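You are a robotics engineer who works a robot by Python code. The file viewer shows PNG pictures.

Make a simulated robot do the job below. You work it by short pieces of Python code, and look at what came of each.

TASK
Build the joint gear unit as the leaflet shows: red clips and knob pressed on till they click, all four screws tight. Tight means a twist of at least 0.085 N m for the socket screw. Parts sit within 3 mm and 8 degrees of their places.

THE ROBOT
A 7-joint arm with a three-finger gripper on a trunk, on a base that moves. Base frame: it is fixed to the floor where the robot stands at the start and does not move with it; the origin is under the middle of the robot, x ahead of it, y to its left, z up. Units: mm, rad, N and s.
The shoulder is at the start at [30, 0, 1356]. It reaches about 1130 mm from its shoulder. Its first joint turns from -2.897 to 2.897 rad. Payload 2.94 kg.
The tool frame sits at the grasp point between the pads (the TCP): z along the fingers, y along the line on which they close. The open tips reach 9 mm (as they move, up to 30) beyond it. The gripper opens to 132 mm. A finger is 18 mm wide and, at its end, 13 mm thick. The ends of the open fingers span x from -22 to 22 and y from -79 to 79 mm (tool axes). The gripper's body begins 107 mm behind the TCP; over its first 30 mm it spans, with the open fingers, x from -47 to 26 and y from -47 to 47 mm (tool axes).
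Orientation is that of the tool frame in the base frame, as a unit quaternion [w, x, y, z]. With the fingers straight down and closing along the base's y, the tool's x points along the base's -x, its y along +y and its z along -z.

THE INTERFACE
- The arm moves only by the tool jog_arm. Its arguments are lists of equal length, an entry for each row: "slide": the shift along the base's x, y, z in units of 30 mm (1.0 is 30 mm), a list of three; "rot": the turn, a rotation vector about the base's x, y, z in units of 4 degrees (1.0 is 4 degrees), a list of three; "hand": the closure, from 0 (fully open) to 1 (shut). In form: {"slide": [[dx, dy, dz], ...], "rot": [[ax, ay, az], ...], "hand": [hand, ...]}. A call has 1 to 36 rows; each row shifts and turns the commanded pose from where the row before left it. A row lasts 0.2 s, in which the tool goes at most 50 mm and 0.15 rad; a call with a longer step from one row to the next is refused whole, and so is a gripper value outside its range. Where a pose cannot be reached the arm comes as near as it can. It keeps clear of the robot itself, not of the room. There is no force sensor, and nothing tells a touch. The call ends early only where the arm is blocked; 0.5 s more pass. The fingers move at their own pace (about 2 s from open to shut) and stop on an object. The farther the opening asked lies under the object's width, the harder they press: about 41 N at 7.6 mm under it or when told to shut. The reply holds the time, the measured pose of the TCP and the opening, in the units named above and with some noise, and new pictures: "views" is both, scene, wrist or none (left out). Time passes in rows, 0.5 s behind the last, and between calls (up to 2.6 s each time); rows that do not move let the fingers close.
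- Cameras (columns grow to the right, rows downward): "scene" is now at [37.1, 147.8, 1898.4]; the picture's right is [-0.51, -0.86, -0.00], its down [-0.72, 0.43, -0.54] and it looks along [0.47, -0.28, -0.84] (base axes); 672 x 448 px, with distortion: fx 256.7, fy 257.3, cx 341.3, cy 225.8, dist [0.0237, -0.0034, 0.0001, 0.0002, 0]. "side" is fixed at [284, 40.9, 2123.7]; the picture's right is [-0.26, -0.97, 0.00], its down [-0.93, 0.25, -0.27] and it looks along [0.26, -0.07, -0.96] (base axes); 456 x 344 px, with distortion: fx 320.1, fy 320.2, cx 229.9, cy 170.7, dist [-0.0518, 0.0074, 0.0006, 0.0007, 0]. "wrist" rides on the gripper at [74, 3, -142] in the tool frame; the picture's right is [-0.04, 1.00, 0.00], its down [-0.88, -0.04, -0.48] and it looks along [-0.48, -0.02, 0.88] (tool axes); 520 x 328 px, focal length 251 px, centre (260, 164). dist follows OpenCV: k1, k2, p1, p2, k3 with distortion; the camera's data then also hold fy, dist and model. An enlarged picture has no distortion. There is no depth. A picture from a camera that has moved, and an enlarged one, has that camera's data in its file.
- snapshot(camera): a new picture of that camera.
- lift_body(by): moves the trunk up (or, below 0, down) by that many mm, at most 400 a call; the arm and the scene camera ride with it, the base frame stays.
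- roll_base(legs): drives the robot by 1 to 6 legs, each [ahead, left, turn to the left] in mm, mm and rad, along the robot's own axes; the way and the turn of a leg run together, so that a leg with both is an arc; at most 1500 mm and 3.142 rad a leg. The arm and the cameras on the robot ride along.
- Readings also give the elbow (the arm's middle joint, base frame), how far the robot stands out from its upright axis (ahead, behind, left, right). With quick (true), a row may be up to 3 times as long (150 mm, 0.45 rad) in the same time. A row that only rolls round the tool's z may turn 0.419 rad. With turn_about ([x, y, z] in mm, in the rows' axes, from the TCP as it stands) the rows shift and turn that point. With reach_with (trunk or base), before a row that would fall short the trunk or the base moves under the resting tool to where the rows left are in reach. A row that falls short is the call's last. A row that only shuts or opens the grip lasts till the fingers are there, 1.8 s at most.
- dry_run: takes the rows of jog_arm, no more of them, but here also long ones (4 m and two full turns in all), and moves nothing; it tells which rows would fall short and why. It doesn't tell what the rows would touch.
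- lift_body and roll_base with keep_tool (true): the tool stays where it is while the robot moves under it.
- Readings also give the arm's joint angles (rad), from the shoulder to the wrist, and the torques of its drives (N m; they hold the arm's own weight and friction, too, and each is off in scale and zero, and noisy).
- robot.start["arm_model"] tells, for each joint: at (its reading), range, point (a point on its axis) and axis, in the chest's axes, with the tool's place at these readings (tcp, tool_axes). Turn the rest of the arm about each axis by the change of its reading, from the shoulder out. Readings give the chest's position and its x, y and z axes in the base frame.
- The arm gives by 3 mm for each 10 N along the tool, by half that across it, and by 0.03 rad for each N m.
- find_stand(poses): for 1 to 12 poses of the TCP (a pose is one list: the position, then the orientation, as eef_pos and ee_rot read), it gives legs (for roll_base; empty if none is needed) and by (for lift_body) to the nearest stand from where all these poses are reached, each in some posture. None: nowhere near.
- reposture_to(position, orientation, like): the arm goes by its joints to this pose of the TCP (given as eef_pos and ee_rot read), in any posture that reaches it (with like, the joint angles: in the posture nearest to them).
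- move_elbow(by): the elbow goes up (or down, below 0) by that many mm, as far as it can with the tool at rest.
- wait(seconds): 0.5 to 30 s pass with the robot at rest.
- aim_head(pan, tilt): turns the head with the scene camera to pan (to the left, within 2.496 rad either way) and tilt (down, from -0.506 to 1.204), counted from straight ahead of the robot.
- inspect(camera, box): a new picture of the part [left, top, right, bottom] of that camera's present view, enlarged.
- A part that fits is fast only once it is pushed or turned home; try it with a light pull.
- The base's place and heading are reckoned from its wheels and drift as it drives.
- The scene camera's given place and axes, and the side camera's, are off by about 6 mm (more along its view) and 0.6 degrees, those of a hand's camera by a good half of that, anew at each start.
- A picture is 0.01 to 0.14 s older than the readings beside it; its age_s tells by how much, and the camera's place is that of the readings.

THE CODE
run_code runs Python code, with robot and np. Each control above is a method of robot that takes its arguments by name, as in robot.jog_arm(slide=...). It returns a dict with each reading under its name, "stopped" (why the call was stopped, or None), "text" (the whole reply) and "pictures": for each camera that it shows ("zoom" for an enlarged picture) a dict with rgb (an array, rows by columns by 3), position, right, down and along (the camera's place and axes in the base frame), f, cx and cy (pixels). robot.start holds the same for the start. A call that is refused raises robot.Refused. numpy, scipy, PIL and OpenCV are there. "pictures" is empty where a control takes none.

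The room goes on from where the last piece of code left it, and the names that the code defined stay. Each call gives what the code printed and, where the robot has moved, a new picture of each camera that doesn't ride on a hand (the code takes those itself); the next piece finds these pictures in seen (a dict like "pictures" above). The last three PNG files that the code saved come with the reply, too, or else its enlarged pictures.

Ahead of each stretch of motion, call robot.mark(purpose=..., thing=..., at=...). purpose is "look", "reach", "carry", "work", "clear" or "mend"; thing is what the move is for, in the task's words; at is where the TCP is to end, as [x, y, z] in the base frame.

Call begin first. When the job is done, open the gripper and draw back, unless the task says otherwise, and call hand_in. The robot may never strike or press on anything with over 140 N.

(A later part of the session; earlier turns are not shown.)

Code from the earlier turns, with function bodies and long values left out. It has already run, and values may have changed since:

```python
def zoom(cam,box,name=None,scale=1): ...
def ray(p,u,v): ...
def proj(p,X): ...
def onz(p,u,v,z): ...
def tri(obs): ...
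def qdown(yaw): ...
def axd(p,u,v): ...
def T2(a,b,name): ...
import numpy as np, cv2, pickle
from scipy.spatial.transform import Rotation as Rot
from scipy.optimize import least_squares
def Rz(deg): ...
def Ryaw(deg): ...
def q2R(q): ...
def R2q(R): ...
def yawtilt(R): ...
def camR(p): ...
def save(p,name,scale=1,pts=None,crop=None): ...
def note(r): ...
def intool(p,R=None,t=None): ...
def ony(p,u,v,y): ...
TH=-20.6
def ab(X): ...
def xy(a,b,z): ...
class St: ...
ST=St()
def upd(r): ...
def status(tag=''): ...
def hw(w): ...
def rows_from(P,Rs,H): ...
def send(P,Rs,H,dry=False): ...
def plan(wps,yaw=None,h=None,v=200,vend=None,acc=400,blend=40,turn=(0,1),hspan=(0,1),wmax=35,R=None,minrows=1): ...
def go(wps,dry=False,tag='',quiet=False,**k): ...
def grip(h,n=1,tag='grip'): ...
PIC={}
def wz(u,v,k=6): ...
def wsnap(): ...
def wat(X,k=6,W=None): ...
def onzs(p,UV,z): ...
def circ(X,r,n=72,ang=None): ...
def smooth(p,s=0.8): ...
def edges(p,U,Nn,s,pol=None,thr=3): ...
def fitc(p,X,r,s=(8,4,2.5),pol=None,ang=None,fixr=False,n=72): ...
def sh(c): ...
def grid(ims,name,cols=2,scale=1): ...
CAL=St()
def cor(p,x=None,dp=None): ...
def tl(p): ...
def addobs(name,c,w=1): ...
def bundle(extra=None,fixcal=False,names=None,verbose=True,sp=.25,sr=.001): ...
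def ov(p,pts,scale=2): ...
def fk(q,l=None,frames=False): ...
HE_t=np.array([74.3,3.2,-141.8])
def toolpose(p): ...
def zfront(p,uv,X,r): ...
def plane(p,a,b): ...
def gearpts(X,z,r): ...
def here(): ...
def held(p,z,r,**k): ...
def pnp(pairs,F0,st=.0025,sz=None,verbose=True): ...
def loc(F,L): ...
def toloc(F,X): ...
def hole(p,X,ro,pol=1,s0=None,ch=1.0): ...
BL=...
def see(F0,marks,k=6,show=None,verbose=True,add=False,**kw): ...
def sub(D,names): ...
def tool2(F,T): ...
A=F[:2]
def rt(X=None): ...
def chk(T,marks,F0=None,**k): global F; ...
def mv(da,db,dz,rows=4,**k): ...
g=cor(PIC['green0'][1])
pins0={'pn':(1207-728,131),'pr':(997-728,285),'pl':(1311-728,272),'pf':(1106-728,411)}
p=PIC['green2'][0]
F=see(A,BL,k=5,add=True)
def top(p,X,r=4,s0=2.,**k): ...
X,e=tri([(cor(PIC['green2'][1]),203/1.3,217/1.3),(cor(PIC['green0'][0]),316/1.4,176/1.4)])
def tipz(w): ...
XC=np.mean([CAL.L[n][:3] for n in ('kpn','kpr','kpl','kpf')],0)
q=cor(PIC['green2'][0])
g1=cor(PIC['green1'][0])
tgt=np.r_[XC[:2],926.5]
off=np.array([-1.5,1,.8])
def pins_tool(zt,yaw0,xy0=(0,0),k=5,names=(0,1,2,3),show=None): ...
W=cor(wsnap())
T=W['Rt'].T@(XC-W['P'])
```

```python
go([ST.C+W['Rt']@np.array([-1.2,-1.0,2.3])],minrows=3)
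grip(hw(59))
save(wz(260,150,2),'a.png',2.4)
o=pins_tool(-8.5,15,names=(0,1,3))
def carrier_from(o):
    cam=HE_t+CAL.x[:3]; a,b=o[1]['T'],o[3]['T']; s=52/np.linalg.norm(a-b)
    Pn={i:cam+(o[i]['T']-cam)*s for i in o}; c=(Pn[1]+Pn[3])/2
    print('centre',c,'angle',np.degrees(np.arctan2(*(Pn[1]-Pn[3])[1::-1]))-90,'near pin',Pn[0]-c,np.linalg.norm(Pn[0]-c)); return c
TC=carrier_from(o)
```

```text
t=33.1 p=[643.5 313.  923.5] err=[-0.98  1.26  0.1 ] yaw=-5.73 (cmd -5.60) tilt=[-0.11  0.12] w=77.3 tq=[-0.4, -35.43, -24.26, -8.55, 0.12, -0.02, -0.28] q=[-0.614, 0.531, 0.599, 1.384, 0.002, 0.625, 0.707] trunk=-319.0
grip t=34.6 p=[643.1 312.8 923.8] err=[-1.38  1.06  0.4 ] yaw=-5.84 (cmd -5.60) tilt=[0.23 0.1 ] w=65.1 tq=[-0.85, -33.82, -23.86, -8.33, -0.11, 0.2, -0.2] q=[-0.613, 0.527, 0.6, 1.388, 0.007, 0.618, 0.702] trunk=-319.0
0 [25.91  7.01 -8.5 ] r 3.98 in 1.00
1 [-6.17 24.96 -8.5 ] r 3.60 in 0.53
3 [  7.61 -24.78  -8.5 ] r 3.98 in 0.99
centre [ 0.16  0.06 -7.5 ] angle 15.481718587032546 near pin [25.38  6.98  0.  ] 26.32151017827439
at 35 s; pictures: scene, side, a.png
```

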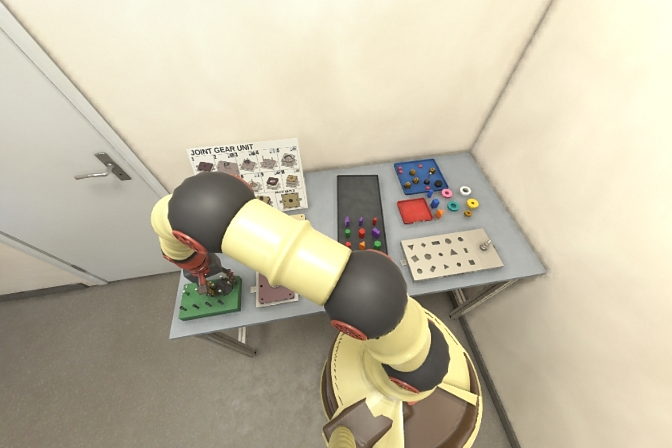

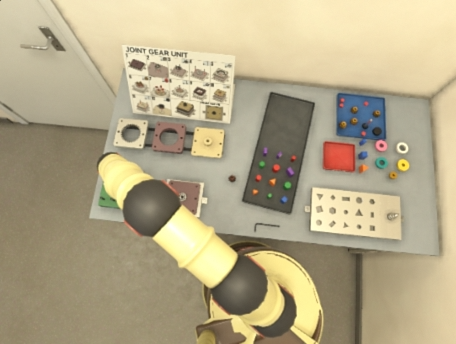

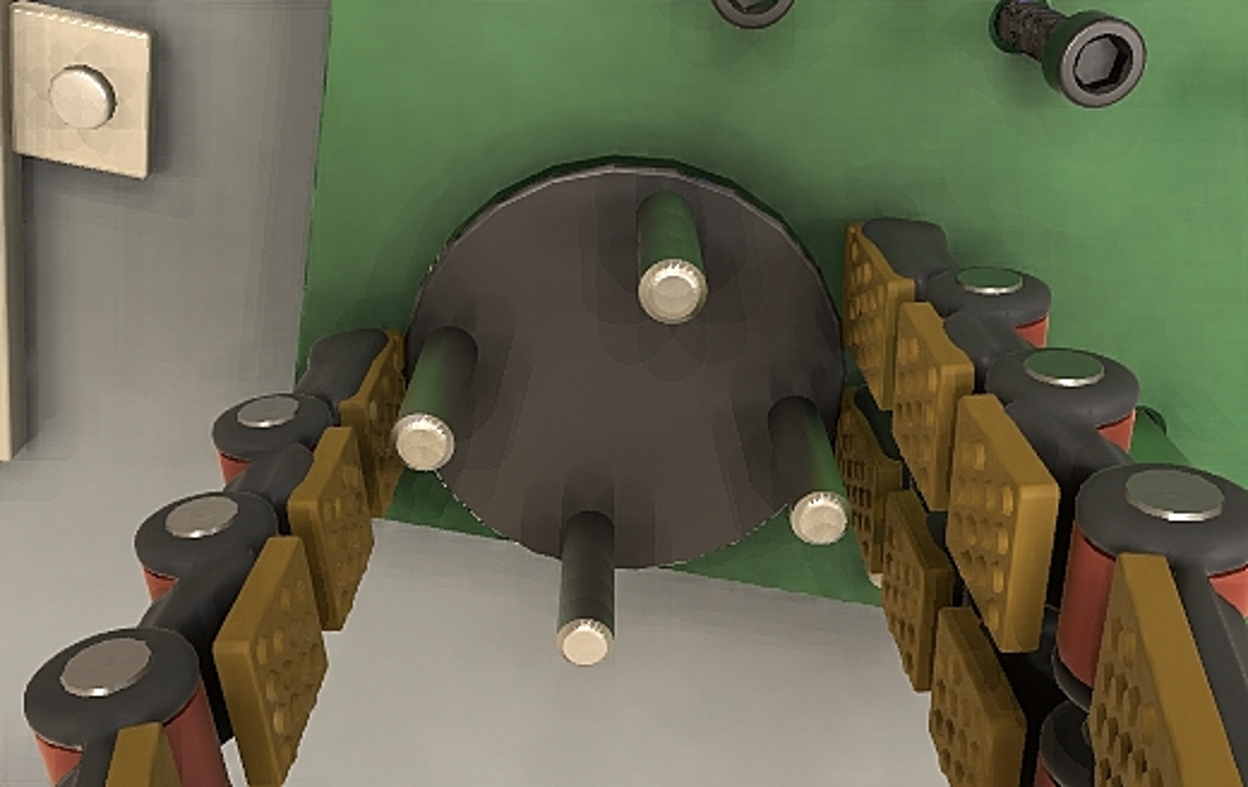

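```python
A=(xy(474.6,339.6,886),-20.78)
robot.mark(purpose='carry',thing='planet carrier',at=(A[0]+[0,0,30]).tolist())
off=np.array([-1.5,0.5,.8])
tgt=A[0]+[0,0,60]-off
go([ST.C+[0,0,60],tgt+[0,0,30],tgt],v=130,acc=150,blend=28)
d=chk([0,0,25.5],BL)
o=pins_tool(-8.0,15,show='b.png'); TC=carrier_from(o)
save(wz(260,150,2),'a.png',2.4)
```

```text
t=37.7 p=[562.2 148.6 945.5] err=[-3.04 -1.8   0.3 ] yaw=-5.73 (cmd -5.60) tilt=[0.12 0.11] w=65.1 tq=[-0.28, -27.17, -22.1, -7.08, -0.03, 0.0, -0.24] q=[-0.424, 0.197, 0.74, 1.772, 0.005, 0.428, 0.513] trunk=-319.0
part in plate frame [-1.42 -1.49 34.12]  radial -2.06 tang -0.08 | frame [475.32 339.83 886.73] -20.81 | P-C r,t,z -2.48 0.60 1.15
0 [25.72  7.02 -8.  ] r 3.99 in 1.00
1 [-6.42 25.03 -8.  ] r 3.64 in 0.54
2 [-25.31  -6.6   -8.  ] r 3.02 in 0.86
3 [  7.35 -24.89  -8.  ] r 3.99 in 0.96
centre [ 0.15  0.05 -7.43] angle 15.414349397769115 near pin [25.36  6.98  0.  ] 26.30583922407451
at 38 s; pictures: scene, side, w.png, b.png, a.png
```

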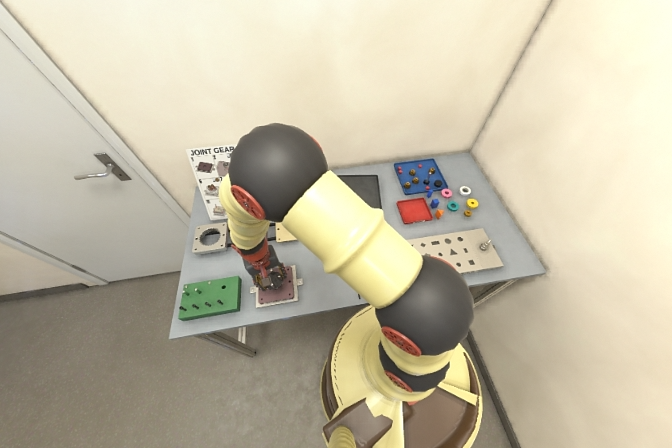

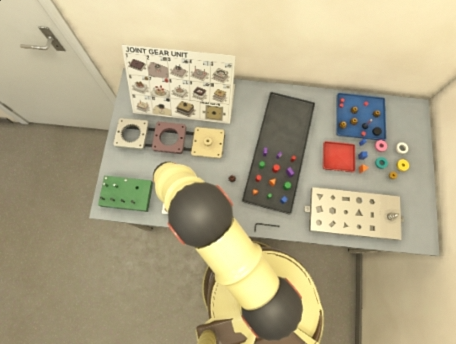

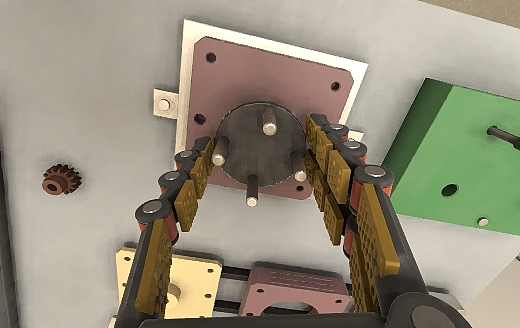

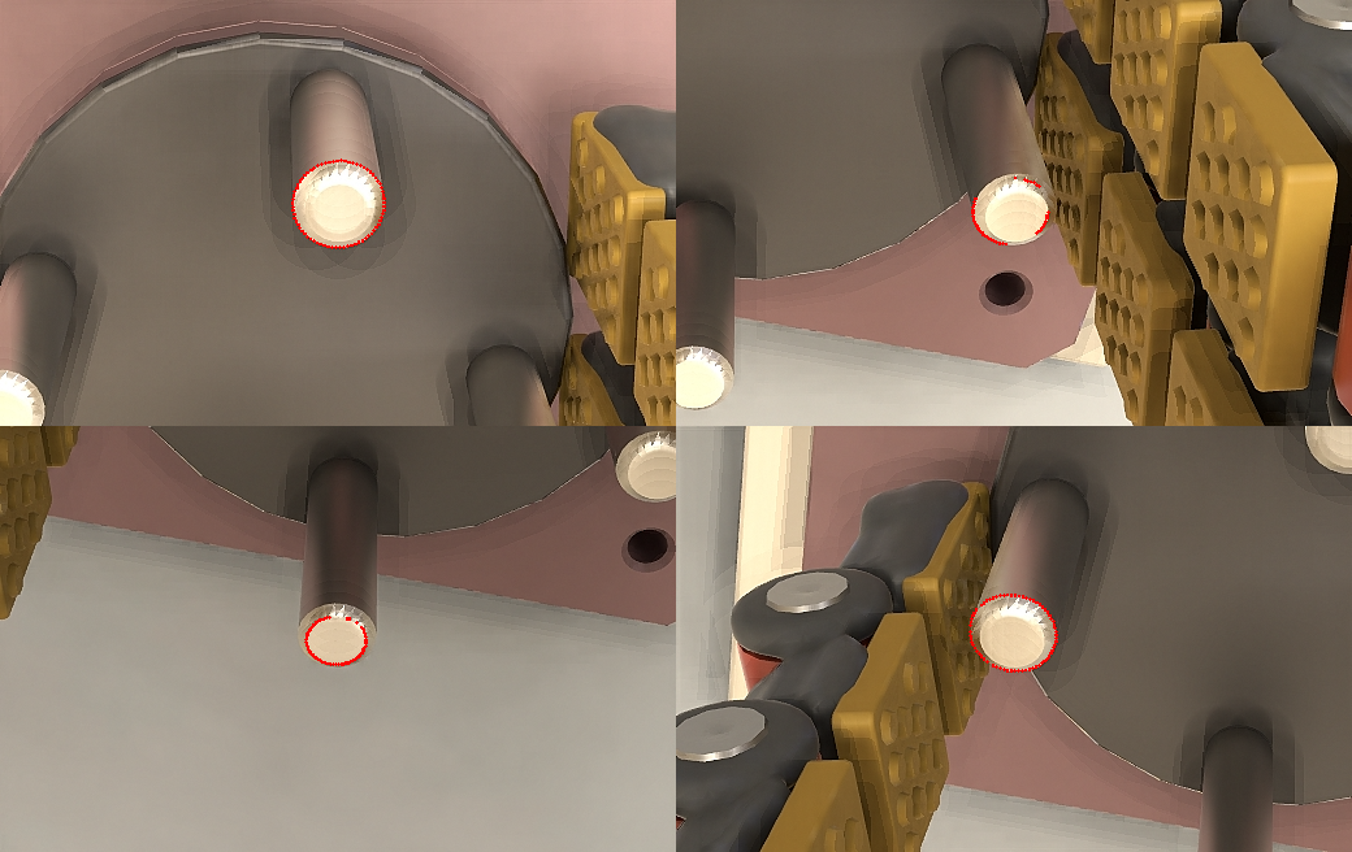

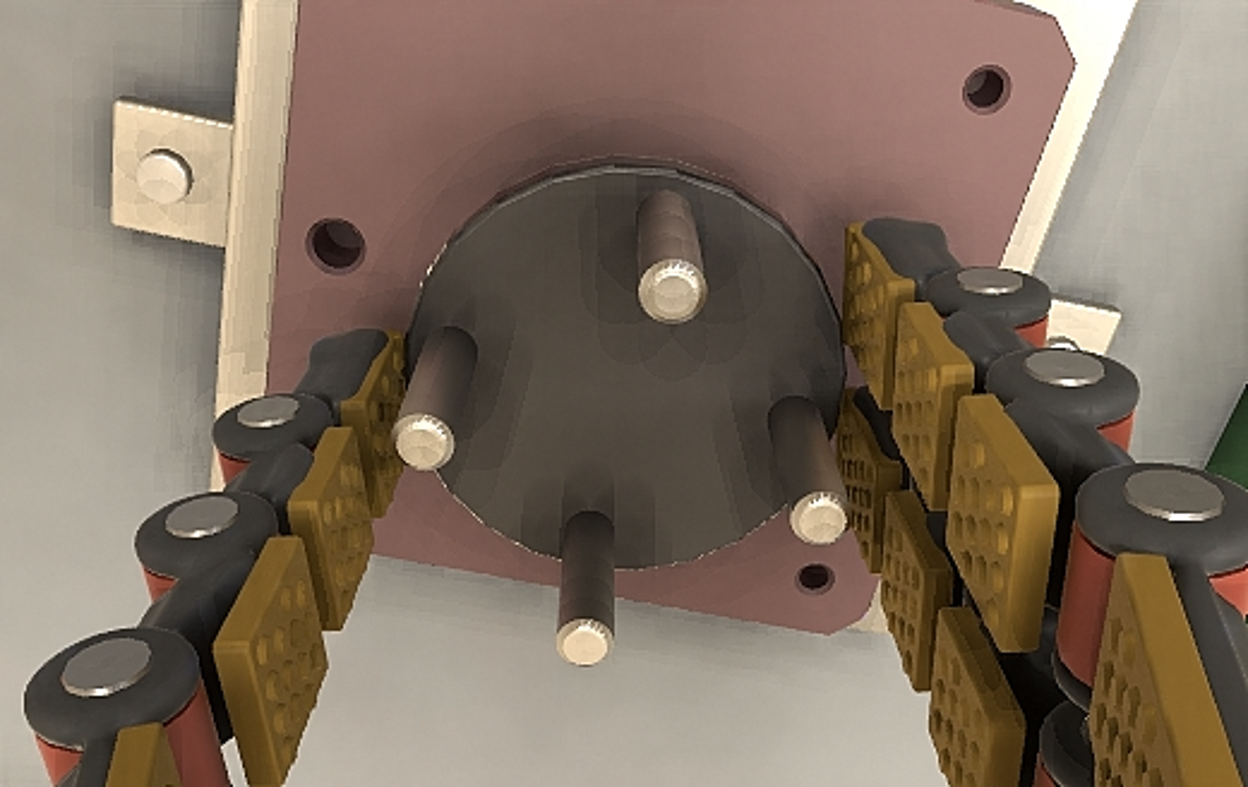

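```python
lib6 = r'''
def prim_pts(pr,O,R,cam):
    """3D outline points, and points a little outside of them"""
    if pr['t']=='c':
        a=np.radians(pr.get('ang',np.arange(0,360,6))); e=np.stack([np.cos(a),np.sin(a),0*a],1)
        tg=np.stack([-np.sin(a),np.cos(a),0*a],1); P=np.array(pr['c'],float)+pr['r']*e
        return O+P@R.T, tg@R.T, e@R.T
    if pr['t']=='s':
        u=R[:,2]; c=O+np.outer(np.linspace(pr['z'][0],pr['z'][1],pr.get('n',20)),u)+R@np.r_[pr['c'][:2],0]
        w=cam-c[0]; w-=u*(w@u); D=np.linalg.norm(w); w/=D; cs=pr['r']/D; sn=np.sqrt(1-cs*cs); Ps=[];Es=[]
        for sg in pr.get('sides',(1,-1)):
            e=cs*w+sg*sn*np.cross(u,w); Ps.append(c+pr['r']*e); Es.append(np.tile(e,(len(c),1)))
        Ps=np.concatenate(Ps); return Ps,np.tile(u,(len(Ps),1)),np.concatenate(Es)
    if pr['t']=='l':
        a,b=np.array(pr['a'],float),np.array(pr['b'],float); P=a+np.outer(np.linspace(0,1,pr.get('n',20)),b-a); t=(b-a)/np.linalg.norm(b-a)
        return O+P@R.T,np.tile(R@t,(len(P),1)),np.tile(R@np.array(pr['out'],float),(len(P),1))
def fitmodel(pics,prims,O,R,sig=(5,5,5,.03,.03,.1),s=(1.2,.5,.25,.2),show=None,scale=1.4,cols=2,thr=3):
    """pose of a body from its outlines; s: search widths in mm; sig: priors on shift and turn"""
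    O0=np.array(O,float);R0=np.array(R); x=np.zeros(6); sig=np.array(sig,float)
    pose=lambda x:(O0+x[:3],Rot.from_rotvec(x[3:]).as_matrix()@R0)
    for si in s:
        O,R=pose(x); M=[]
        for p in pics:
            sc=p['f']/np.linalg.norm(O-p['position'])
            for pr in prims:
                P,Tg,E=prim_pts(pr,O,R,p['position']); U=proj(p,P); t=proj(p,P+Tg*.05)-U; Nn=np.stack([t[:,1],-t[:,0]],1); Nn/=np.linalg.norm(Nn,axis=1)[:,None]
                Nn*=np.sign(((proj(p,P+E*.05)-U)*Nn).sum(1))[:,None]
                Ed,ok=edges(p,U,Nn,max(2,si*sc),pr.get('pol'),thr)
                if ok.sum(): M.append((p,pr,Ed[ok],Nn[ok],ok,sc))
        def f(x,raw=False):
            O,R=pose(x); r=[((proj(p,prim_pts(pr,O,R,p['position'])[0][ok])-Ed)*Nn).sum(1)/sc for p,pr,Ed,Nn,ok,sc in M]
            return r if raw else np.r_[np.concatenate(r)/max(.04,si/5),x/sig]
        o=least_squares(f,x,loss='cauchy',x_scale=[1,1,1,.01,.01,.01]); x=o.x
    O,R=pose(x); r=f(x,True); al=np.concatenate(r); inl=np.abs(al)<.12
    sd=np.sqrt(np.diag(np.linalg.pinv(o.jac.T@o.jac)))
    if show:
        ims=[]
        for p in pics:
            pts=[(proj(p,prim_pts(pr,O,R,p['position'])[0]),'red') for pr in prims]
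            pts+=[(m[2][np.abs(e)<.12],'lime') for m,e in zip(M,r) if m[0] is p]
            ims.append(ov(p,pts,scale))
        grid(ims,show,cols)
    return O,R,dict(n=len(al),inl=inl.mean().round(2),rms=np.sqrt((al[inl]**2).mean()).round(3),sd=sd)
RUP=np.diag([1.,-1,-1])  # a part standing upright, seen in the tool frame: its z points back along the fingers
def tiltdeg(R): return np.degrees(np.arctan2(R[:2,2],abs(R[2,2])))
'''
open('lib6.py','w').write(lib6); exec(lib6)
PINS=[(26,0),(0,26),(-26,0),(0,-26)]
CAR=[dict(t='c',c=(x,y,0),r=4,pol=-1) for x,y in PINS]+[dict(t='s',c=(x,y),r=4,z=(-22,-2)) for x,y in PINS]
pics=[tl(o[i]['p']) for i in o]
Oc,Rc,inf=fitmodel(pics,CAR,[.6,.25,-8.1],Rz(15.4)@RUP,sig=(2,2,2,.02,.02,.02),s=(.5,.3,.2),show='a.png'); print(Oc,tiltdeg(Rc),np.degrees(np.arctan2(Rc[1,0],Rc[0,0])),inf)
print('disc bottom',Oc+Rc@[0,0,-34],'stub end',Oc+Rc@[0,0,-48])
```

```text
[ 0.66  0.25 -8.16] [0.09 0.07] 15.104217854158739 {'n': 510, 'inl': np.float64(0.99), 'rms': np.float64(0.032), 'sd': array([0.01, 0.  , 0.02, 0.  , 0.  , 0.  ])}
disc bottom [ 0.61  0.21 25.84] stub end [ 0.59  0.19 39.84]
at 38 s; pictures: a.png
```

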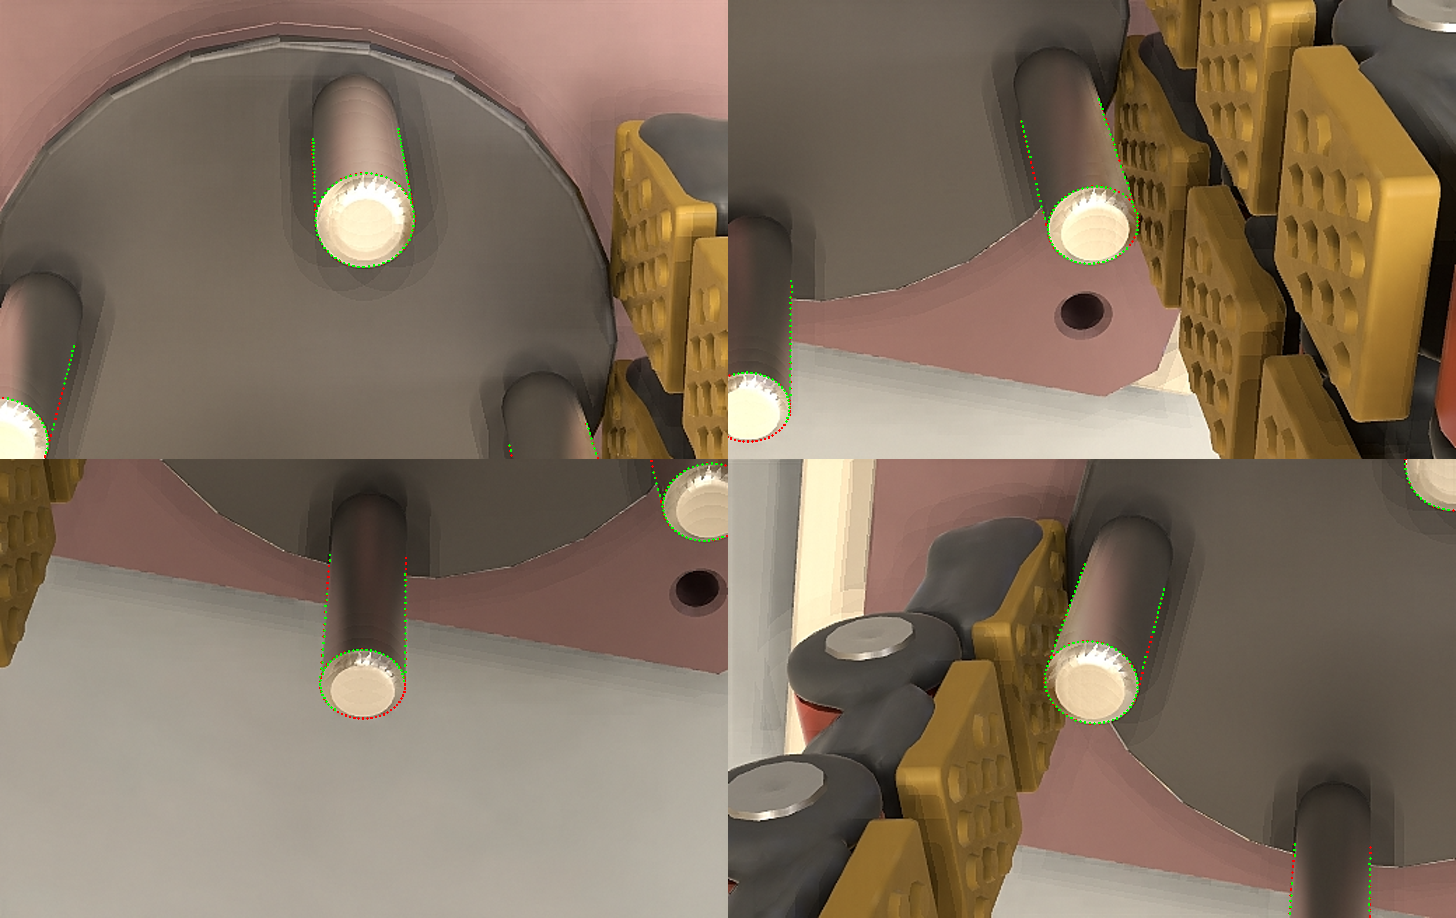

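```python
TS=np.array([.59,.19,39.84]); MK=sub(BL,'sNR sNL dR sFL')
d=tool2(F,TS); print(d)
mv(-.15-d[0],.1-d[1],-11.5,rows=6)
d=chk(TS,MK)
```

```text
[-2.05 -1.43 19.78]
 t=39.1 p=[565.4 151.6 935.4] err=[-2.16  0.44  1.7 ] yaw=-5.73 (cmd -5.60) tilt=[0.12 0.11] w=65.1 tq=[-0.78, -26.73, -22.24, -6.83, 0.07, 0.09, -0.3] q=[-0.422, 0.222, 0.747, 1.756, 0.007, 0.414, 0.511] trunk=-319.0
part in plate frame [0.82 0.4  9.43]  radial 0.87 tang -0.28 | frame [474.94 340.23 886.37] -20.84 | P-C r,t,z -1.59 0.72 1.94
at 39 s; pictures: scene, side, w.png
```

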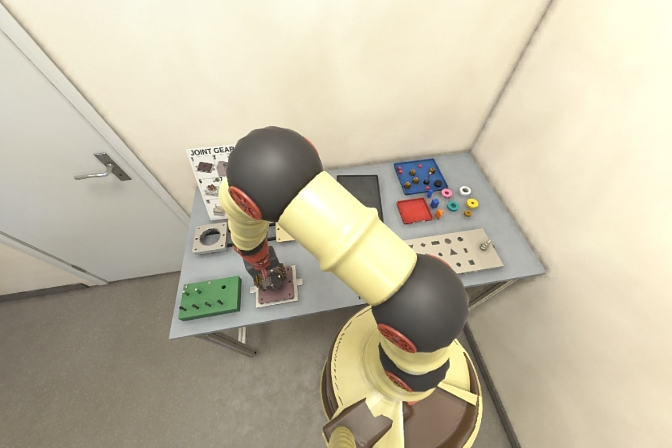

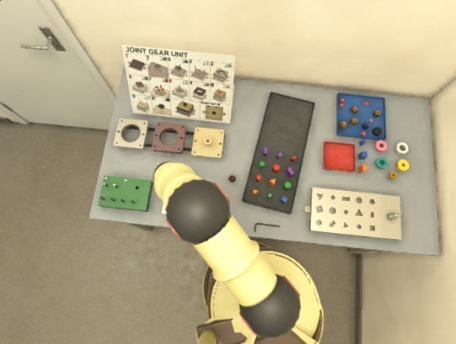

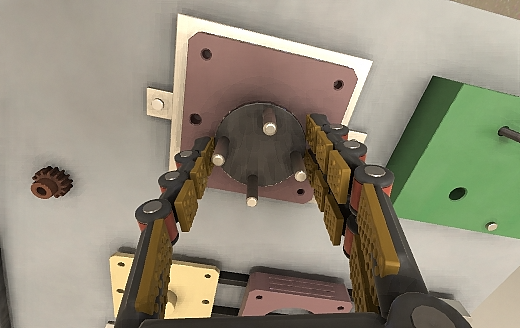

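```python
mv(-.75,-.25,-4,rows=4)
d=chk(TS,MK)
if np.hypot(d[0]+.15,d[1]-.1)<.7:
    mv((-.15-d[0])*.6,(.1-d[1])*.6,-(d[2]+14-4.6),rows=8)
    d=chk(TS,MK)
    o=pins_tool(-8.2,15,(.6,.2),names=(0,3))
save(wz(260,150,2),'a.png',2.4)
```

```text
t=40.0 p=[564.3 151.3 929.4] err=[-2.47  0.11 -0.3 ] yaw=-5.73 (cmd -5.60) tilt=[ 0.11 -0.01] w=65.1 tq=[-1.35, -26.43, -22.42, -6.6, -0.05, -0.05, -0.21] q=[-0.426, 0.229, 0.752, 1.752, 0.005, 0.403, 0.515] trunk=-319.0
part in plate frame [-0.59  0.59  4.2 ]  radial -0.01 tang 0.84 | frame [475.   339.49 885.59] -20.81 | P-C r,t,z -2.27 0.93 -0.07
 t=42.0 p=[565.6 151.3 918.5] err=[-1.32  0.48  2.4 ] yaw=-5.73 (cmd -5.60) tilt=[ 0.11 -0.01] w=65.1 tq=[-0.29, -27.81, -21.61, -5.72, 0.03, -0.12, -0.32] q=[-0.424, 0.253, 0.764, 1.74, 0.007, 0.38, 0.511] trunk=-319.0
part in plate frame [ 0.23  0.61 -8.66]  radial 0.58 tang 0.28 | frame [475.12 340.35 887.02] -20.81 | P-C r,t,z -0.99 1.25 2.10
0 [25.79  7.01 -8.2 ] r 3.98 in 1.00
3 [  7.45 -24.85  -8.2 ] r 3.99 in 1.00
at 42 s; pictures: scene, side, w.png, a.png
```

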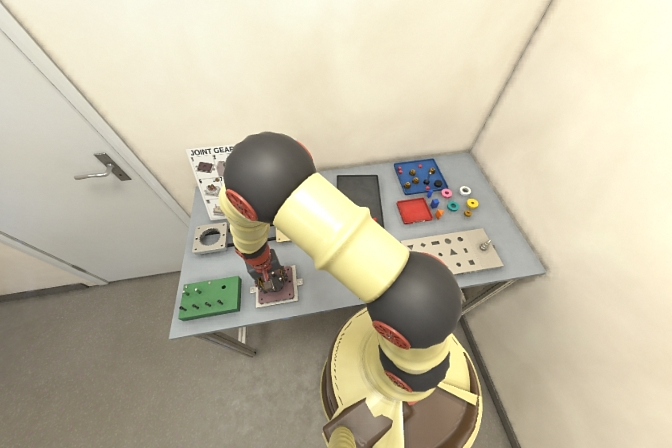

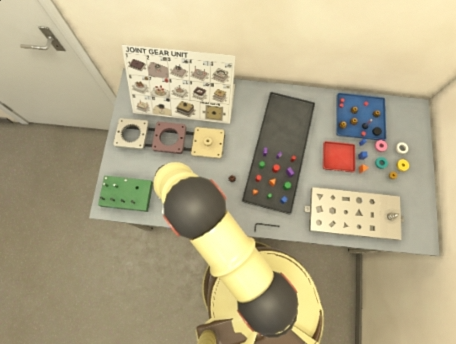

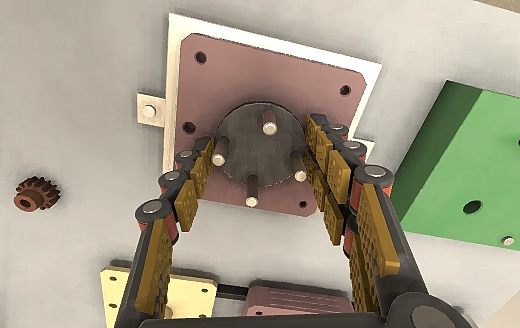

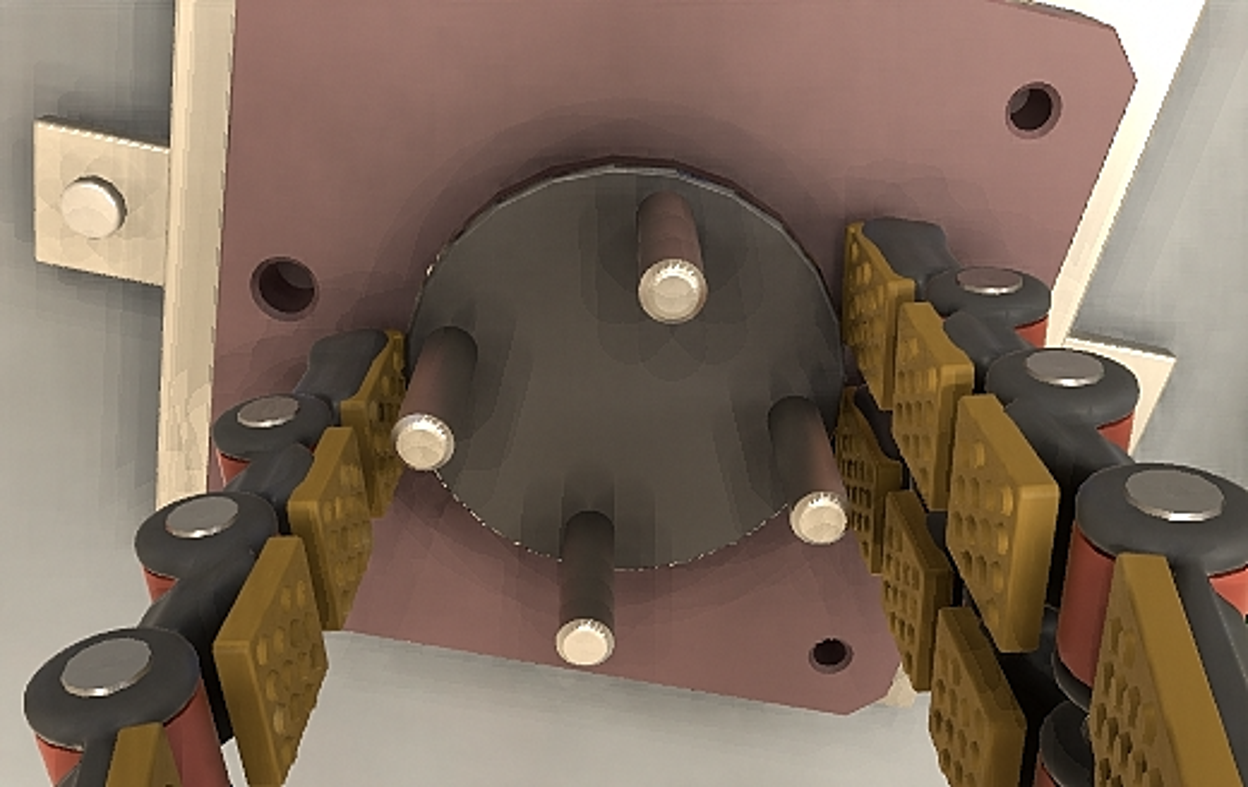

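```python
mv(0,-.2,-1.0,rows=2,quiet=True)
robot.mark(purpose='clear',thing='planet carrier',at=ST.C.tolist())
grip(hw(76))
d=chk(TS,MK)
def inF(p,F):
    """picture with its camera in a plate's frame"""
    q=dict(cor(p)); R=F[2] if len(F)>2 else Rz(F[1])
    q['position']=R.T@(q['position']-F[0])
    for k in('right','down','along'): q[k]=R.T@q[k]
    return q
def carrier_pose(F,z=38,names=(0,1,2,3),yaw=0,show=None,prims=None):
    W=inF(wsnap(),F); pics=[inF(wz(*proj(W,Rz(yaw)@np.r_[PINS[i],z-5])[0],5),F) for i in names]
    O,R,inf=fitmodel(pics,prims or CAR,[0,0,z],Rz(yaw),sig=(2,2,3,.02,.02,.05),s=(1.5,.7,.3,.2),show=show)
    print('carrier',O,'tilt',tiltdeg(R),'turn %.2f'%np.degrees(np.arctan2(R[1,0],R[0,0])),inf['inl'],inf['rms']); return O,R
carrier_pose(F,show='a.png')
```

```text
grip t=43.5 p=[563.9 151.1 915.4] err=[-2.95  0.47  0.3 ] yaw=-5.62 (cmd -5.60) tilt=[0.01 0.23] w=75.5 tq=[-0.3, -26.72, -20.62, -5.42, 0.19, -0.02, -0.39] q=[-0.424, 0.255, 0.764, 1.738, 0.005, 0.38, 0.515] trunk=-319.0
part in plate frame [-0.31  0.21 -9.73]  radial -0.08 tang 0.36 | frame [474.82 340.18 885.62] -20.74 | P-C r,t,z -1.74 1.58 0.63
carrier [ 0.1  -0.07 39.01] tilt [0.05 0.04] turn 0.01 0.98 0.032
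at 44 s; pictures: scene, side, w.png, a.png
```

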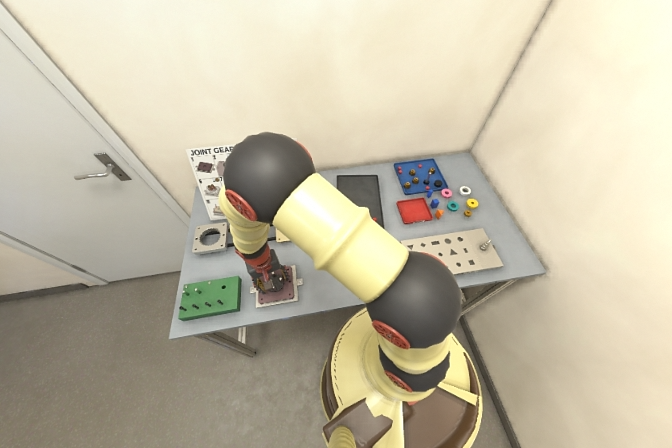

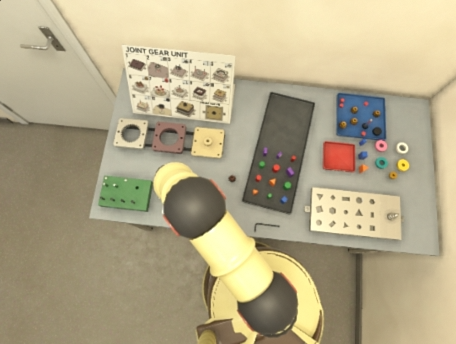

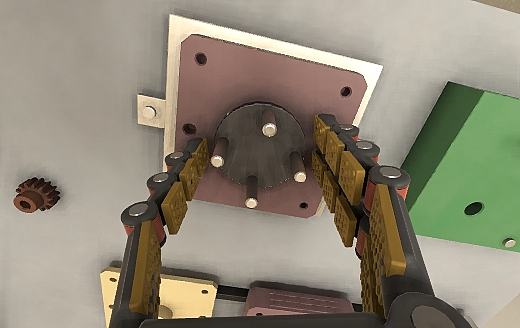

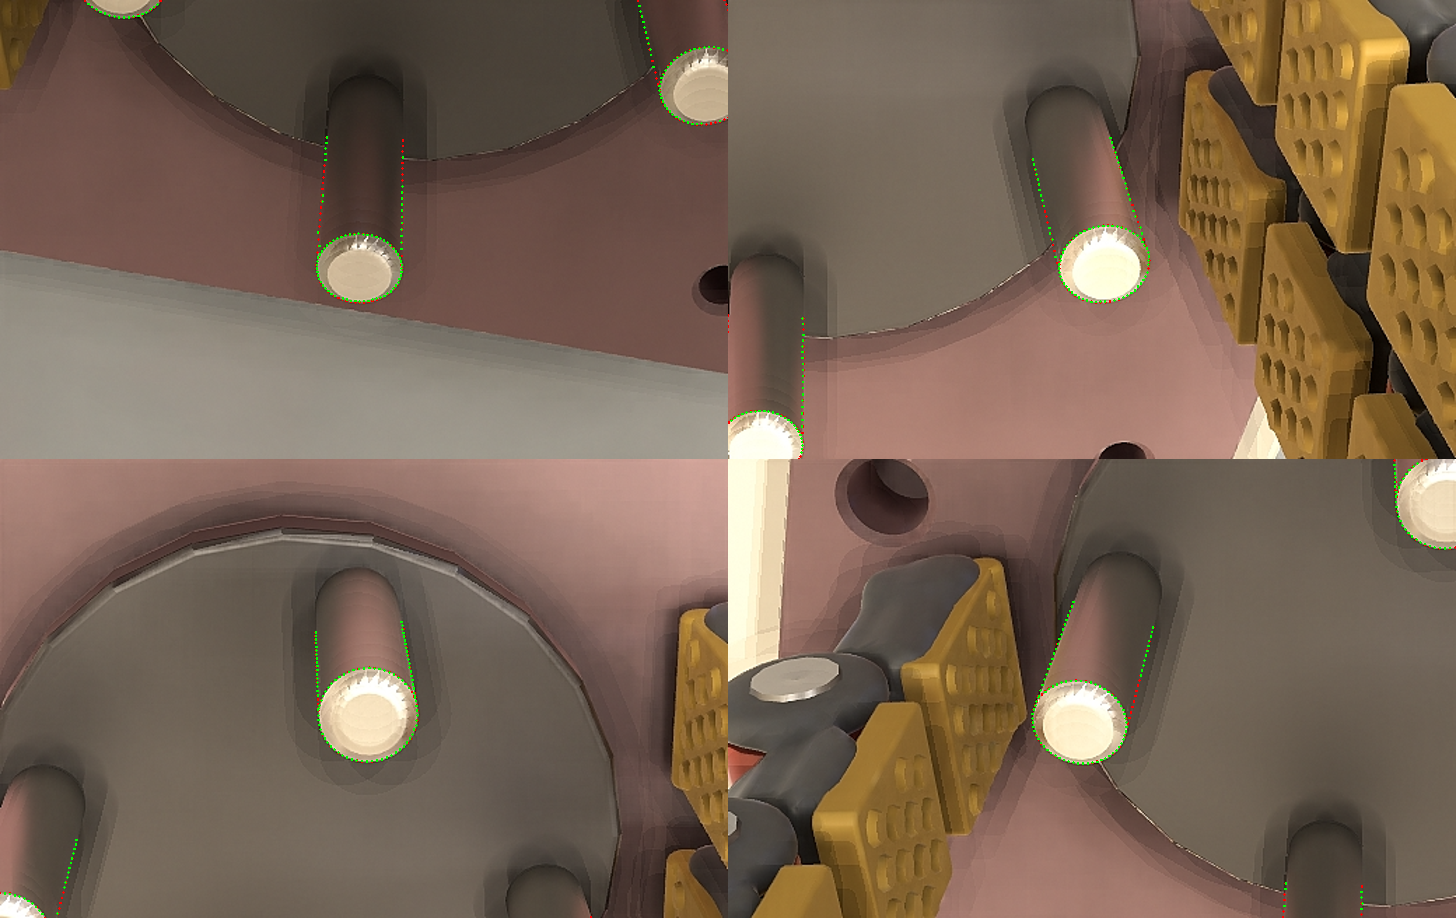

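```python
p=cor(PIC['green2'][3])
h1=onz(p,196/1.3,(592-426)/1.3,897); h2=onz(p,418/1.3,(585-426)/1.3,897); print(ab(h1),ab(h2))
o_,d_=ray(p,506/1.3,(642-426)/1.3); t=((h2-o_)[:2]@d_[:2])/(d_[:2]@d_[:2]); print('top',ab(o_+t*d_))
off=np.array([-1.8,1,.8])
tgt=np.r_[h1[:2],985]+xy(6.5,0,0)-off
robot.mark(purpose='reach',thing='dowel pin',at=np.r_[tgt[:2],950].tolist())
go([ST.C+[0,0,78],tgt+[0,0,8],tgt],yaw=TH,turn=(.25,.9),h=hw(24),hspan=(.3,1),v=180,acc=200,blend=45)
W=wsnap(); PIC['dw0W']=W
PIC['dw0']=[wat(np.r_[h1[:2],920],5,W),wat(np.r_[h2[:2],920],5,W),wz(260,150,2.5)]
grid(PIC['dw0'],'a.png',2,1.4)
```

```text
[485.33 600.47 897.  ] [485.87 640.26 897.  ]
top [485.66 640.4  927.84]
 t=46.8 p=[671.2 389.4 985.2] err=[-2.25  1.37  1.  ] yaw=-20.28 (cmd -20.60) tilt=[ 0.11 -0.02] w=24.0 tq=[-0.96, -37.59, -26.14, -10.18, 0.15, -0.05, -0.36] q=[-0.681, 0.604, 0.483, 1.227, 0.003, 0.822, 1.028] trunk=-319.0
at 47 s; pictures: scene, side, a.png
```

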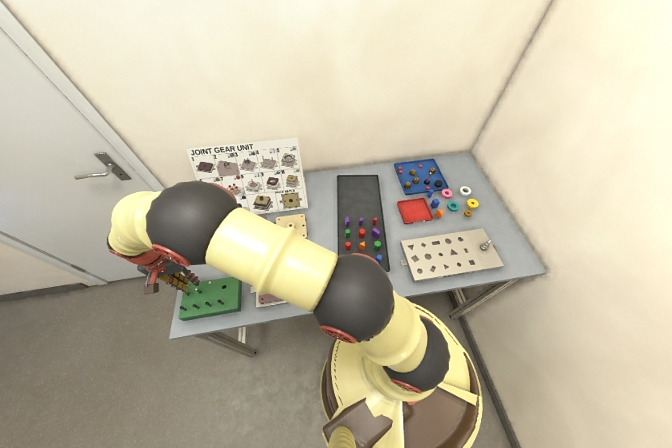

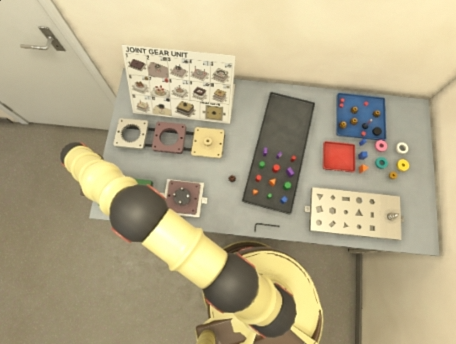

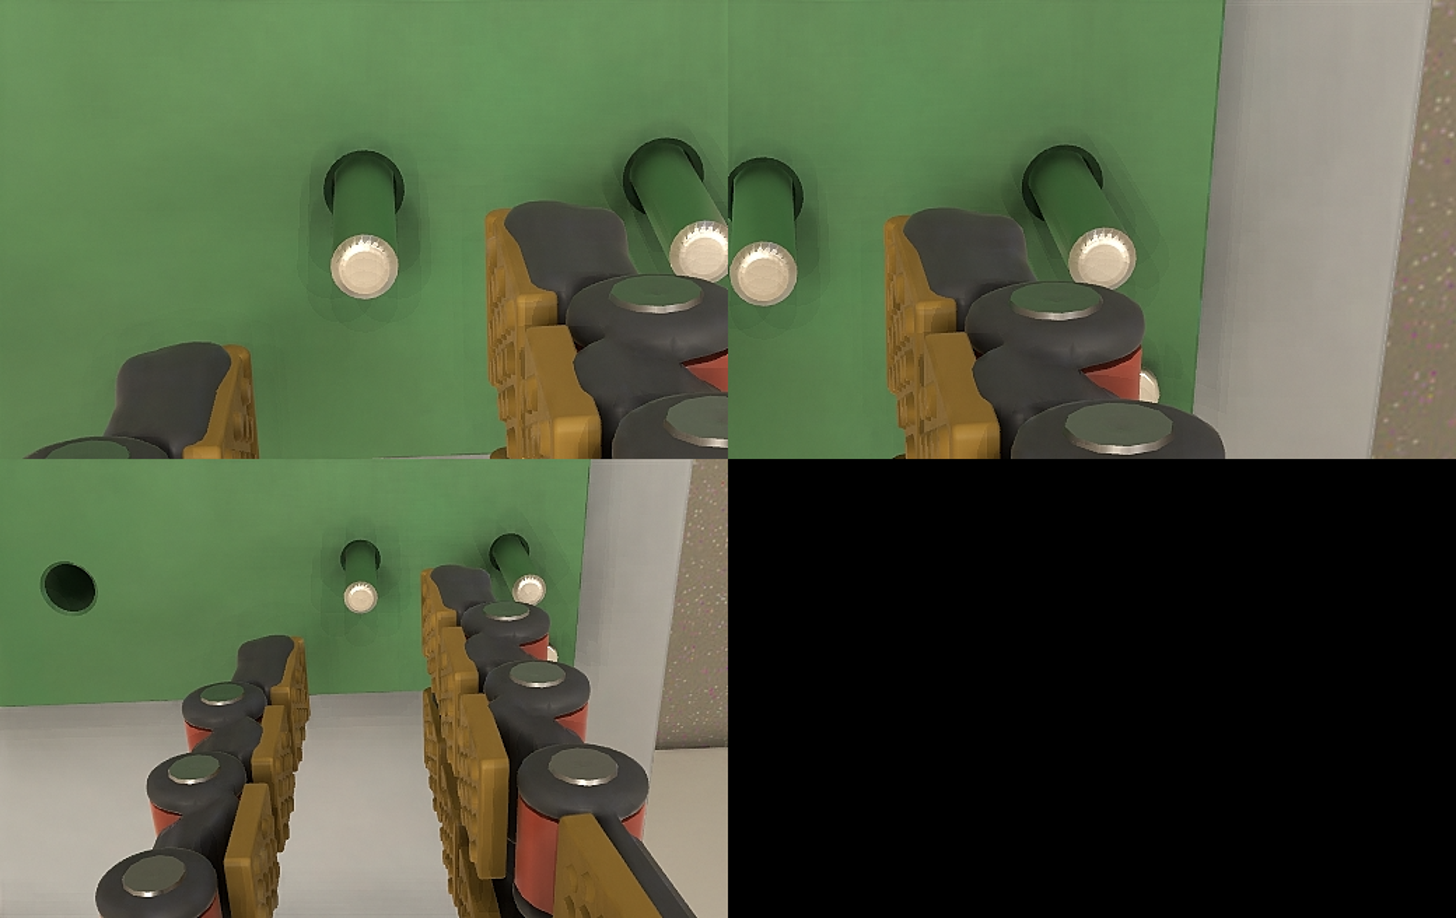

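```python
for n,h,ps in [('1',h1,[PIC['dw0'][0]]),('2',h2,[PIC['dw0'][1],PIC['green2'][3]])]:
    for p in ps:
        c=top(p,np.r_[h[:2],927.5]); print('top',n,sh(c)); addobs('dw'+n,c,.7)
        c=fitc(cor(p),h,5.5,s=(8,3,2.5),pol=1,ang=np.linspace(60,260,50)); print('hole',n,sh(c)); addobs('dh'+n,c,.7)
c=fitc(cor(PIC['dw0'][2]),xy(490.4,519.6,897),7.5,s=(6,3,2),pol=1); print(sh(c))
p=PIC['dw0'][0]
for pts,y in [([(248,350)],-12.5),([(487,215),(489,392)],12.5)]:
    for u,v in pts: print(ony(tl(p),u/1.4,v/1.4,y))
bundle(sp=.5,sr=.0015,names=['dw1','dw2','dh1','dh2','sNL','sNR','dL','dR','sFL','sFR'],fixcal=True)
```

```text
top 1 [485.32 600.3  927.5 ] r=4.01 in=1.00 rms=0.019
hole 1 [485.11 600.23 897.  ] r=5.42 in=1.00 rms=0.020
top 2 [485.42 640.48 927.5 ] r=4.00 in=0.82 rms=0.021
hole 2 [485.22 640.3  897.  ] r=5.42 in=1.00 rms=0.020
top 2 [486.41 640.41 927.5 ] r=3.68 in=0.71 rms=0.107
hole 2 [485.87 640.3  897.  ] r=5.45 in=0.88 rms=0.028
[489.43 520.32 897.  ] r=6.80 in=1.00 rms=0.072
[  6.72 -12.5   31.27]
[22.71 12.5  23.28]
[ 3.2  12.5  25.39]
cal t [1.01 0.23 0.05] +- [0. 0. 0.] r(deg) [-0.05  0.18  0.32] +- [0. 0. 0.] cost 4.1 22
  rd 11 [-0.04 -0.05  0.23] [-0.04  0.09 -0.25]
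  rd 12 [-0.01  0.09 -0.09] [ 0.1  -0.11  0.01]
  rd 13 [-0.17  0.17 -0.2 ] [-0.02  0.02  0.25]
  rd 18 [-0.22  0.01 -0.07] [-0.41  0.06  1.03]
  rd 28 [ 0.47 -0.23  0.15] [ 0.02 -0.1  -0.17]
  dL [474.74 391.56 885.45] r 5.21 sd [0.37 0.27 0.75] n 3 res [0.07 0.16 0.04]
  dR [474.45 287.37 885.65] r 5.21 sd [0.33 0.52 0.91] n 4 res [0.23 0.11 0.4 ]
  dh1 [485.64 600.18 897.14] r 5.42 sd [0.39 0.52 0.1 ] n 1 res [0. 0. 0.]
  dh2 [485.74 640.27 897.02] r 5.43 sd [1.01 0.59 2.37] n 2 res [0.02 0.5  0.13]
  dw1 [485.85 600.26 927.64] r 4.01 sd [0.38 0.5  0.11] n 1 res [0. 0. 0.]
  dw2 [486.17 640.51 927.25] r 3.85 sd [1.   0.58 2.03] n 2 res [0.04 0.78 1.4 ]
  sFL [523.61 388.69 885.96] r 3.96 sd [0.36 0.37 0.22] n 1 res [0. 0. 0.]
  sFR [523.33 290.64 885.96] r 3.97 sd [0.4  0.31 0.31] n 1 res [0. 0. 0.]
  sNL [425.64 388.71 885.6 ] r 4.00 sd [0.28 0.27 0.76] n 4 res [0.28 0.22 0.11]
  sNR [425.3  290.59 885.88] r 4.00 sd [0.28 0.69 2.08] n 3 res [0.04 0.13 0.05]
at 47 s; pictures: none, as the robot has not moved
```

```python
def dowel_tool(zt,xy0=(6.5,0),show='a.png',k=4,zl=(-22,-2),s=(2.5,1,.4,.2),sig=(3,3,2,.01,.01,.001),r=4.0):
    W=tl(wsnap()); p=tl(wz(*proj(W,[xy0[0],xy0[1],zt+8])[0],k))
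    c=held(p,zt,r,xy=xy0,s=(25,8,3),pol=-1)
    PR=[dict(t='c',c=(0,0,0),r=r,pol=-1),dict(t='s',c=(0,0),r=r,z=zl)]
    O,R,inf=fitmodel([p],PR,c['T'],RUP,sig=sig,s=s[1:],show=show,scale=2.4,cols=1)
    print('top in tool',O,'tilt',tiltdeg(R),inf['inl'],inf['rms'],'| at given depth',c['T'],'r %.3f'%c['r']); return O,R
P,off=here(); tgt=xy(492.0,600.3,946.5)
go([tgt-off],v=60,acc=100)
W=cor(wsnap()); T=W['Rt'].T@(xy(485.5,600.3,927.5)-W['P']); print(T)
O,R=dowel_tool(T[2],T[:2])
```

```text
t=48.5 p=[671.2 387.6 944.5] err=[-2.16 -0.18 -0.68] yaw=-20.28 (cmd -20.60) tilt=[0.02 0.11] w=24.0 tq=[-0.54, -37.49, -26.14, -10.13, 0.22, 0.03, -0.34] q=[-0.681, 0.653, 0.504, 1.211, 0.003, 0.766, 1.028] trunk=-319.0
[ 5.84  1.13 17.1 ]
top in tool [ 5.25  0.83 16.39] tilt [-0.23  0.19] 0.98 0.026 | at given depth [ 4.32  0.52 17.1 ] r 3.359
at 49 s; pictures: scene, side, a.png
```

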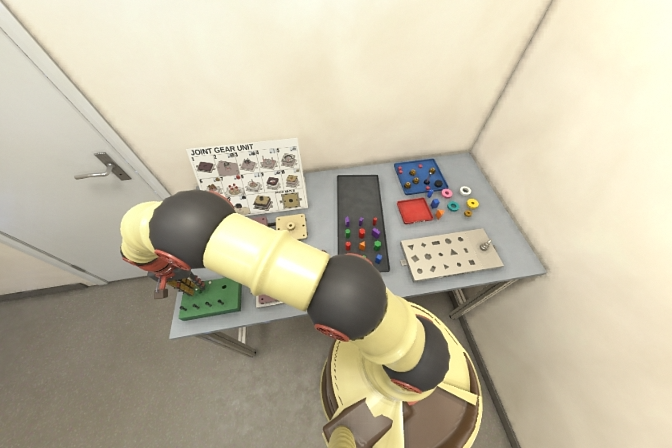

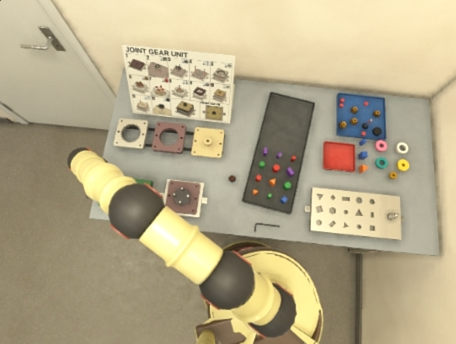

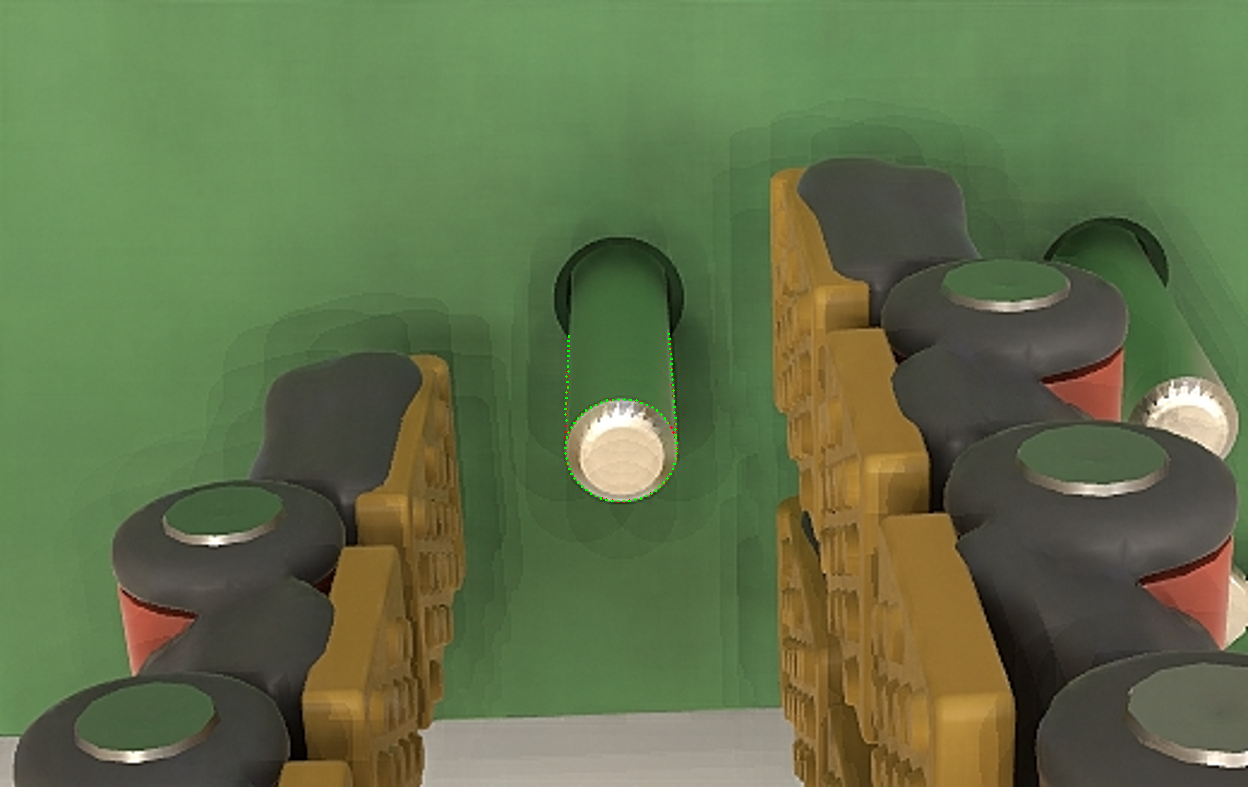

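```python
go([ST.C+W['Rt']@np.array([-1.2,.6,0])],minrows=3)
O,R=dowel_tool(16.5,(6.5,.2))
if abs(O[0]-6.5)<.9:
    grip(hw(2.5))
    O,R=dowel_tool(O[2],O[:2],show='b.png')
```

```text
t=49.4 p=[673.3 387.7 944.9] err=[-1.39 -0.23 -0.28] yaw=-20.28 (cmd -20.60) tilt=[ 0.11 -0.02] w=24.0 tq=[-1.05, -37.92, -25.99, -9.88, 0.15, 0.13, -0.32] q=[-0.679, 0.656, 0.503, 1.208, 0.003, 0.768, 1.026] trunk=-319.0
top in tool [ 7.24 -0.03 16.01] tilt [-0.26  0.21] 1.0 0.027 | at given depth [ 6.34 -0.27 16.5 ] r 3.332
grip t=50.8 p=[673.1 387.9 944.7] err=[-1.59 -0.03 -0.48] yaw=-20.62 (cmd -20.60) tilt=[0.02 0.11] w=8.0 tq=[-1.02, -37.96, -25.77, -9.96, 0.03, 0.06, -0.31] q=[-0.681, 0.66, 0.503, 1.206, 0.003, 0.77, 1.031] trunk=-319.0
top in tool [ 0.73 -0.02 28.06] tilt [-13.69   0.58] 0.69 0.046 | at given depth [ 6.11  0.03 16.01] r 3.322
at 51 s; pictures: scene, side, a.png, b.png
```

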